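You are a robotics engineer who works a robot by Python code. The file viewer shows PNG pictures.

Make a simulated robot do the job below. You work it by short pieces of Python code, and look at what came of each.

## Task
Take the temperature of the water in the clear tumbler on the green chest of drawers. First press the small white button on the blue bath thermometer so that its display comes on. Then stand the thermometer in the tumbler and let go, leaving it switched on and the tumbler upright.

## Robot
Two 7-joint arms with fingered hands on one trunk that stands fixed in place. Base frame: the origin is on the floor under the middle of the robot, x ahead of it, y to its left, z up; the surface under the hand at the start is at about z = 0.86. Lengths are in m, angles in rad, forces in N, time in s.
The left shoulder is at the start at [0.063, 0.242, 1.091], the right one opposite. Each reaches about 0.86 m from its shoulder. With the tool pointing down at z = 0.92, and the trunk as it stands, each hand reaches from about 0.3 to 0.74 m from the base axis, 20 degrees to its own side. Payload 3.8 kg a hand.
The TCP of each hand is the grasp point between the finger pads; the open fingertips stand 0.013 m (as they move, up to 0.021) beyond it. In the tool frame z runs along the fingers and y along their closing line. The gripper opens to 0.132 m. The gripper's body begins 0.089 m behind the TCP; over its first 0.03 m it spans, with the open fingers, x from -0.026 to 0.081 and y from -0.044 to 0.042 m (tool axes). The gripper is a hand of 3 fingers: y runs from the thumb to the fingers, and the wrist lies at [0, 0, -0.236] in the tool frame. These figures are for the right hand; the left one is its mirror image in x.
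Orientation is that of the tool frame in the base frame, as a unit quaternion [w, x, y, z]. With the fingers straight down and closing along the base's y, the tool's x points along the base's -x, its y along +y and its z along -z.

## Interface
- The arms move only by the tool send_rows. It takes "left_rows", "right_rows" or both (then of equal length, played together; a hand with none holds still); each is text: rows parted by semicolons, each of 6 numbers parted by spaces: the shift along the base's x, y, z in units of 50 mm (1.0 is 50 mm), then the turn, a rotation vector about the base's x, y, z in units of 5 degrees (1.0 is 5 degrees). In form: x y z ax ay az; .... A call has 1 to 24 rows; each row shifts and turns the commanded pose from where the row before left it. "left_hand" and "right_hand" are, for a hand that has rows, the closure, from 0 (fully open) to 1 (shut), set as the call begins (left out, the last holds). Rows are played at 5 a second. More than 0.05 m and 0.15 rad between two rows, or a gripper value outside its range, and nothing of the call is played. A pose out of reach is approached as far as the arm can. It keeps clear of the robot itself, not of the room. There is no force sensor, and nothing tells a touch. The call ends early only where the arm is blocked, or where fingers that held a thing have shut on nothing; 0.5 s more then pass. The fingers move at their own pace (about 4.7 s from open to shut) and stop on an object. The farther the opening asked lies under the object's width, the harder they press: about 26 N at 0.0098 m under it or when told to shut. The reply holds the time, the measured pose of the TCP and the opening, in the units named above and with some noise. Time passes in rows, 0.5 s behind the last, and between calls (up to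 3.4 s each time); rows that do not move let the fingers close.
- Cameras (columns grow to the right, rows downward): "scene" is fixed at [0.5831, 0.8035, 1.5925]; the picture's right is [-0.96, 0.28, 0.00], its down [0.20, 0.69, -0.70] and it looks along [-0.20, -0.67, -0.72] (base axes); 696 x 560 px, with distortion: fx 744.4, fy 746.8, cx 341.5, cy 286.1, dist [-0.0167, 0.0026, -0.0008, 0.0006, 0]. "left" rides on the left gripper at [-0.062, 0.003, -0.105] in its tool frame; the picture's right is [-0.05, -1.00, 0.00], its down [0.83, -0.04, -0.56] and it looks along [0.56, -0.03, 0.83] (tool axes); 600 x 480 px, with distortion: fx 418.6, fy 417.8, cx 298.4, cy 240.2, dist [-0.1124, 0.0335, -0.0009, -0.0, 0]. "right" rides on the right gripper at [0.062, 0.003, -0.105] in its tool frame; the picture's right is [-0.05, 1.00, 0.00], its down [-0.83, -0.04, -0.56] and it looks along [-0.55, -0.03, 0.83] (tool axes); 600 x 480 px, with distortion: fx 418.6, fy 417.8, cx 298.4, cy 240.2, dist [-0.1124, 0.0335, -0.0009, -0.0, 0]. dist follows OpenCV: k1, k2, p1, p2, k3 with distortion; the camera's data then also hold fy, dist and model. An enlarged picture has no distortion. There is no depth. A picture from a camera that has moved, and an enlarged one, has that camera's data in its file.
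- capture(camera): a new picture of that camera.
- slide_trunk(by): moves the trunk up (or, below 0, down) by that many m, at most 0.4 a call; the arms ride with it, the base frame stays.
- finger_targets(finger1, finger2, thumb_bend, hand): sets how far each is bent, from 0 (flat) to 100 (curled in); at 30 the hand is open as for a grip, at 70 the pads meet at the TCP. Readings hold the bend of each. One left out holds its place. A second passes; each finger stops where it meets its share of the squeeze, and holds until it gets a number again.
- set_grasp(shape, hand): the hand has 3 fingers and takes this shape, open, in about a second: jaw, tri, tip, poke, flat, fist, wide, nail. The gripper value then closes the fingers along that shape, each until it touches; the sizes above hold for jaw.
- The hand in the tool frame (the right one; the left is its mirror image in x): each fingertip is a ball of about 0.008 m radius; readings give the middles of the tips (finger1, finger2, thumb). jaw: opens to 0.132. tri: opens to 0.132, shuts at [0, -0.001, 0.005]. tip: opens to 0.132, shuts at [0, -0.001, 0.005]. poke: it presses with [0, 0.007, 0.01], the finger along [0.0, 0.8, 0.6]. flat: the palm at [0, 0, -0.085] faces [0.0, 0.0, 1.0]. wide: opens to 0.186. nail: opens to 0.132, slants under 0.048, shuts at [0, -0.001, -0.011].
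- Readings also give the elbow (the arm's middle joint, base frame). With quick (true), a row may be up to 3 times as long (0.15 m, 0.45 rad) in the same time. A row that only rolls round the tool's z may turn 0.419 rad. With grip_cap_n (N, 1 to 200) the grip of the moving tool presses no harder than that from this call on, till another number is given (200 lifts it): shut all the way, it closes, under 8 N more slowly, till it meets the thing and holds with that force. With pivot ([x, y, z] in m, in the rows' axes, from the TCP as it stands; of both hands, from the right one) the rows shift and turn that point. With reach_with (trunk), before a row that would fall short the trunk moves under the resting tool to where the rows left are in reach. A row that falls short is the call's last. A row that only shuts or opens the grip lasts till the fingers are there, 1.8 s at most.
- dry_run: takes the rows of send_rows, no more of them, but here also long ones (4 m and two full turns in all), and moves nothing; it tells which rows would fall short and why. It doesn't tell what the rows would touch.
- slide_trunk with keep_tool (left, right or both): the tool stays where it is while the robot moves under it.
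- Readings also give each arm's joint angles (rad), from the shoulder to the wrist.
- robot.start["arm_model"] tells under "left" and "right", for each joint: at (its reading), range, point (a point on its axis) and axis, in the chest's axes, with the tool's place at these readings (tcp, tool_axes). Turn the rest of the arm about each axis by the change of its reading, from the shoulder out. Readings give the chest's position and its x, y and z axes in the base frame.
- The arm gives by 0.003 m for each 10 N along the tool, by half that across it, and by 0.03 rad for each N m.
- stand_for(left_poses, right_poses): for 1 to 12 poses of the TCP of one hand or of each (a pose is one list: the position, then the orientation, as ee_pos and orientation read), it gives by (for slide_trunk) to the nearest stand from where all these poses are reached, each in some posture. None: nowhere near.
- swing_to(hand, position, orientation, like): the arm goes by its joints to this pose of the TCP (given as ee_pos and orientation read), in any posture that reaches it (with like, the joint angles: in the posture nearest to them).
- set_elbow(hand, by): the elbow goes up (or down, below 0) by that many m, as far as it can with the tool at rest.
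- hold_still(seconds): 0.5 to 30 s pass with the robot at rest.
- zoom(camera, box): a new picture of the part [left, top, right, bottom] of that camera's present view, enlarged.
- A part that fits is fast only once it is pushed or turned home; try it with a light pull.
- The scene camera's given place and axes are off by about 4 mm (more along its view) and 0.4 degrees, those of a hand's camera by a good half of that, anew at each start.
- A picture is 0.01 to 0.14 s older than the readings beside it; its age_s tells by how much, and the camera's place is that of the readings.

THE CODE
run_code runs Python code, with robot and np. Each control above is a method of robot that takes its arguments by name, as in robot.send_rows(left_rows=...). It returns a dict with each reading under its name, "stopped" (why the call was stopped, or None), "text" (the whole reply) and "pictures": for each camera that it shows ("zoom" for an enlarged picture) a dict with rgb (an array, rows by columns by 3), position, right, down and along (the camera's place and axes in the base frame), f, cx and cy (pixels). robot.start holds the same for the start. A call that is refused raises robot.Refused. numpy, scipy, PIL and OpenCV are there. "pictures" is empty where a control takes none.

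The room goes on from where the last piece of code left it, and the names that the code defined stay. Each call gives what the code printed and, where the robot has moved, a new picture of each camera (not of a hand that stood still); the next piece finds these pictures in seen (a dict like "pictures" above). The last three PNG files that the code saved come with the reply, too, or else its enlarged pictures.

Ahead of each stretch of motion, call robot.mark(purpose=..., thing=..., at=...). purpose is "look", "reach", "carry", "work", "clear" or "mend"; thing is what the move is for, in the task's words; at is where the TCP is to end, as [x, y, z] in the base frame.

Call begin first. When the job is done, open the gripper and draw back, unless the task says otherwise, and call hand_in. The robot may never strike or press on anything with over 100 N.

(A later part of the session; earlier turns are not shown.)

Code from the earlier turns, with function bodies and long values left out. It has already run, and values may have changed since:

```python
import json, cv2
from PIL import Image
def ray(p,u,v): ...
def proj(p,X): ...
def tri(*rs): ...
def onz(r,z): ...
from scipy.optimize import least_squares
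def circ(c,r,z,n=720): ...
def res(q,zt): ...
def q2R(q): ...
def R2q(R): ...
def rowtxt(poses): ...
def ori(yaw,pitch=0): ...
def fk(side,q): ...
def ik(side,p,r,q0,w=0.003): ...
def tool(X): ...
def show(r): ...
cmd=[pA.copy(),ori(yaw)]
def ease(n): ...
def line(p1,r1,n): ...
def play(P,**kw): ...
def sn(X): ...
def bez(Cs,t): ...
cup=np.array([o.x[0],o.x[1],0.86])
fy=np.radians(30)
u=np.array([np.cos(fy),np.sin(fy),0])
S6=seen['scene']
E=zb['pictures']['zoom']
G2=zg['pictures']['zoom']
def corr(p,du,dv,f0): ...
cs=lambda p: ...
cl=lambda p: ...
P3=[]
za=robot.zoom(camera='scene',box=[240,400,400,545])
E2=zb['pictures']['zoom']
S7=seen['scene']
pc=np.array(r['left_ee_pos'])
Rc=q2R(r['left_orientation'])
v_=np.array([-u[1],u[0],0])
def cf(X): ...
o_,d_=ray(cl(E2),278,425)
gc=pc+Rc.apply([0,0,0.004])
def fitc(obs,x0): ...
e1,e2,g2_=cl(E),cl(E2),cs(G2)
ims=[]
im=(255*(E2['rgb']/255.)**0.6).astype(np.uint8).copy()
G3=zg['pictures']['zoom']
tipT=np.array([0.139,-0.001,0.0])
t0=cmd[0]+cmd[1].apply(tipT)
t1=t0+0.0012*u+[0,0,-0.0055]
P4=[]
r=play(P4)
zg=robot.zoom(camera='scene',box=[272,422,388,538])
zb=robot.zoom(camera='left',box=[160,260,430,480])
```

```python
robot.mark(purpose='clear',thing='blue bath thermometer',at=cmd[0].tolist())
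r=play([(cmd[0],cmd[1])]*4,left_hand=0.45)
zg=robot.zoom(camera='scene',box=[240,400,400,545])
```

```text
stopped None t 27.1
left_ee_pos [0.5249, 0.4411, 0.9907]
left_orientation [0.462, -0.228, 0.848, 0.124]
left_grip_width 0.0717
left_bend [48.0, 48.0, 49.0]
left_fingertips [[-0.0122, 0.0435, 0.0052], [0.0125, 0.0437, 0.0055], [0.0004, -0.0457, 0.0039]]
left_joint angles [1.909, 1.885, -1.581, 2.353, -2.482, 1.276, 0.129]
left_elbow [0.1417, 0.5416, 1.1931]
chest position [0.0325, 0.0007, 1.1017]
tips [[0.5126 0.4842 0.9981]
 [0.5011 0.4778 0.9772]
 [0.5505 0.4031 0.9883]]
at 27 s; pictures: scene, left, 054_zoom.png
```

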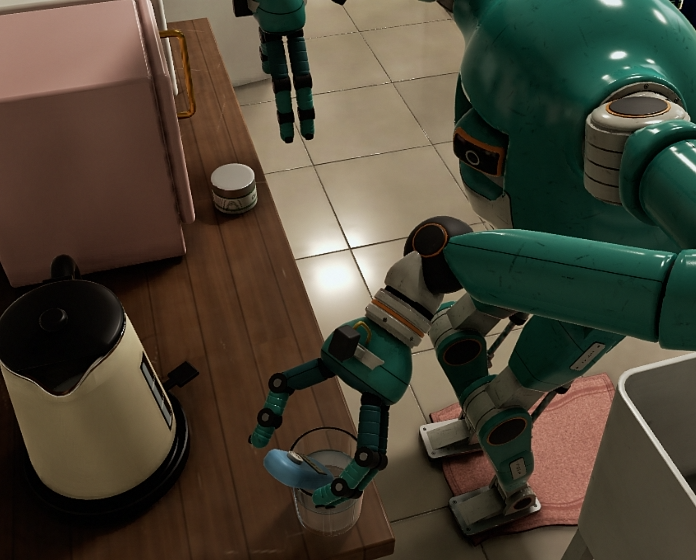

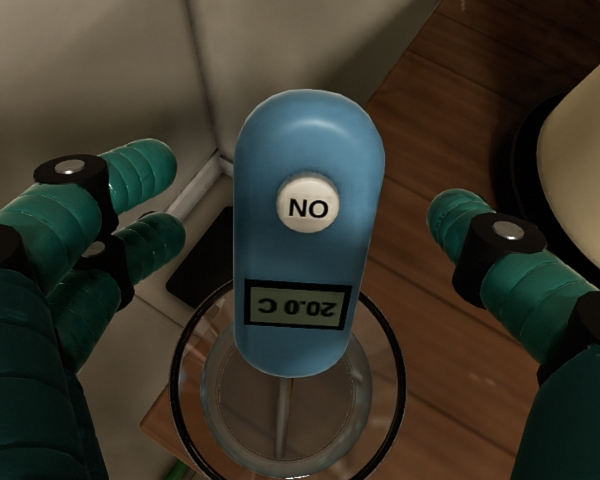

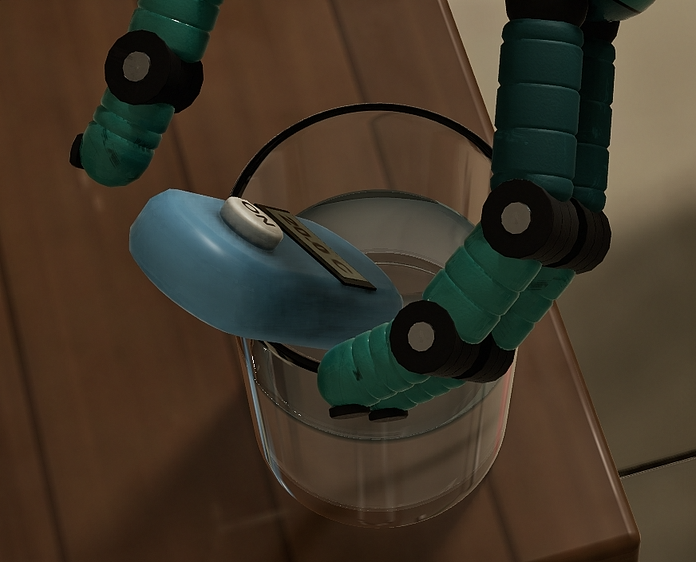

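```python
pe=cmd[0]-0.045*u+[0,0,0.125]
P5=line(pe,ori(fy,np.radians(50)),9)
d=robot.dry_run(left_rows=rowtxt(P5))['text'];print(d)
if d.startswith('every'):
    robot.mark(purpose='clear',thing='blue bath thermometer',at=pe.tolist())
    r=play(P5,left_hand=0.0)
    zg=robot.zoom(camera='scene',box=[240,400,400,545])
    zb=robot.zoom(camera='left',box=[190,300,410,480])
```

```text
every row is in reach
left fingertips at the last pose, as now bent (base frame): [[0.474, 0.462, 1.123], [0.46, 0.454, 1.104], [0.511, 0.381, 1.114]]
stopped None t 29.4
left_ee_pos [0.4843, 0.4188, 1.1164]
left_orientation [0.406, -0.234, 0.877, 0.109]
left_grip_width 0.1317
left_bend [30.0, 30.0, 30.0]
left_fingertips [[-0.0121, 0.074, 0.0064], [0.0118, 0.0746, 0.0057], [0.0004, -0.0752, 0.0041]]
left_joint angles [2.154, 1.934, -1.276, 2.3, -1.918, 1.546, -0.218]
left_elbow [0.1248, 0.5391, 1.2122]
chest position [0.0325, 0.0007, 1.1017]
tips [[0.4584 0.4893 1.1216]
 [0.4442 0.4818 1.1038]
 [0.5243 0.355  1.1134]]
at 29 s; pictures: scene, left, 058_zoom.png, 059_zoom.png
```

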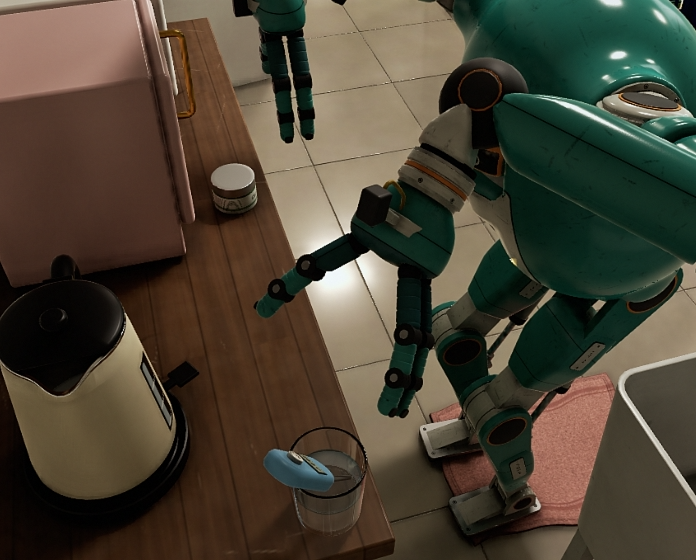

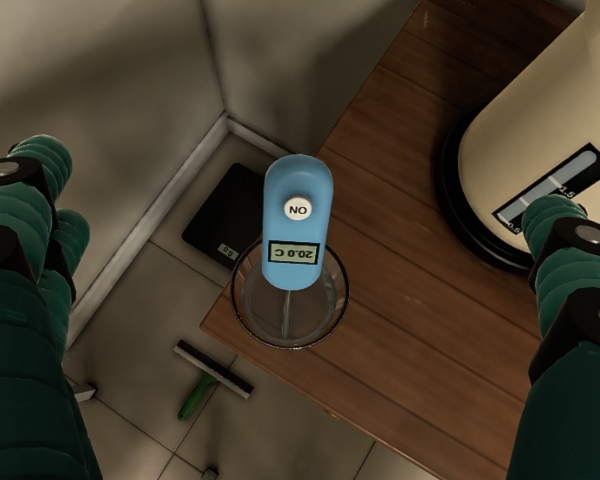

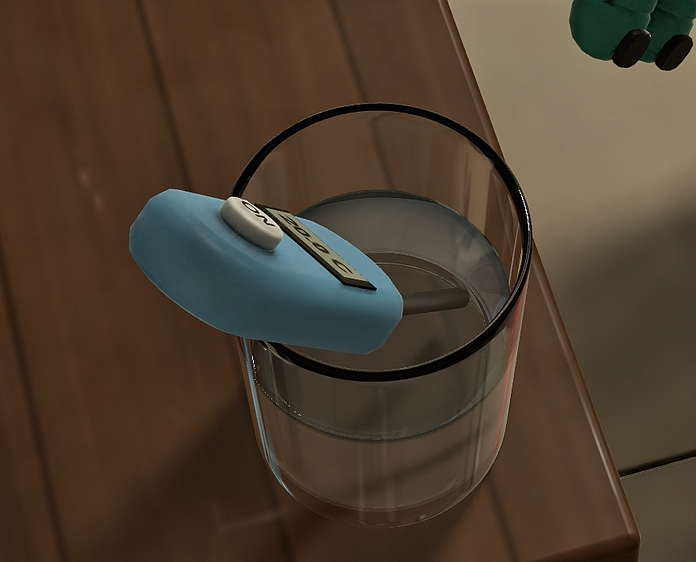

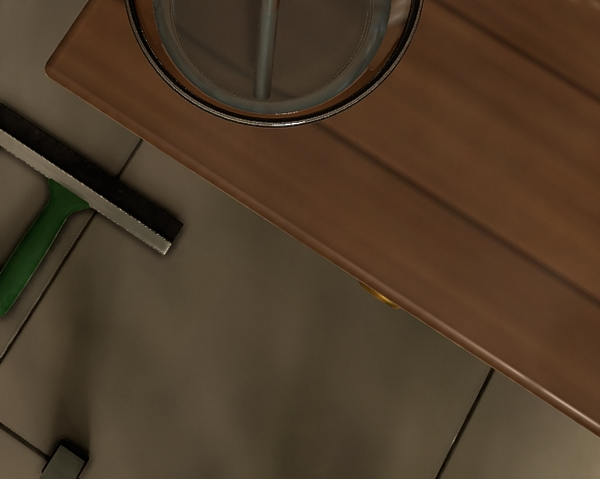

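```python
X,e=tri(ray(cs(zg['pictures']['zoom']),466,297),ray(cl(zb['pictures']['zoom']),262,97));print(cf(X),e)
```

```text
[-0.0293  0.0042  0.0231] [np.float64(7.404922911656481e-05), np.float64(7.404922911658525e-05)]
at 29 s; pictures: none, as the robot has not moved
```

Request:
hand_in()

```text
Handed in.
```

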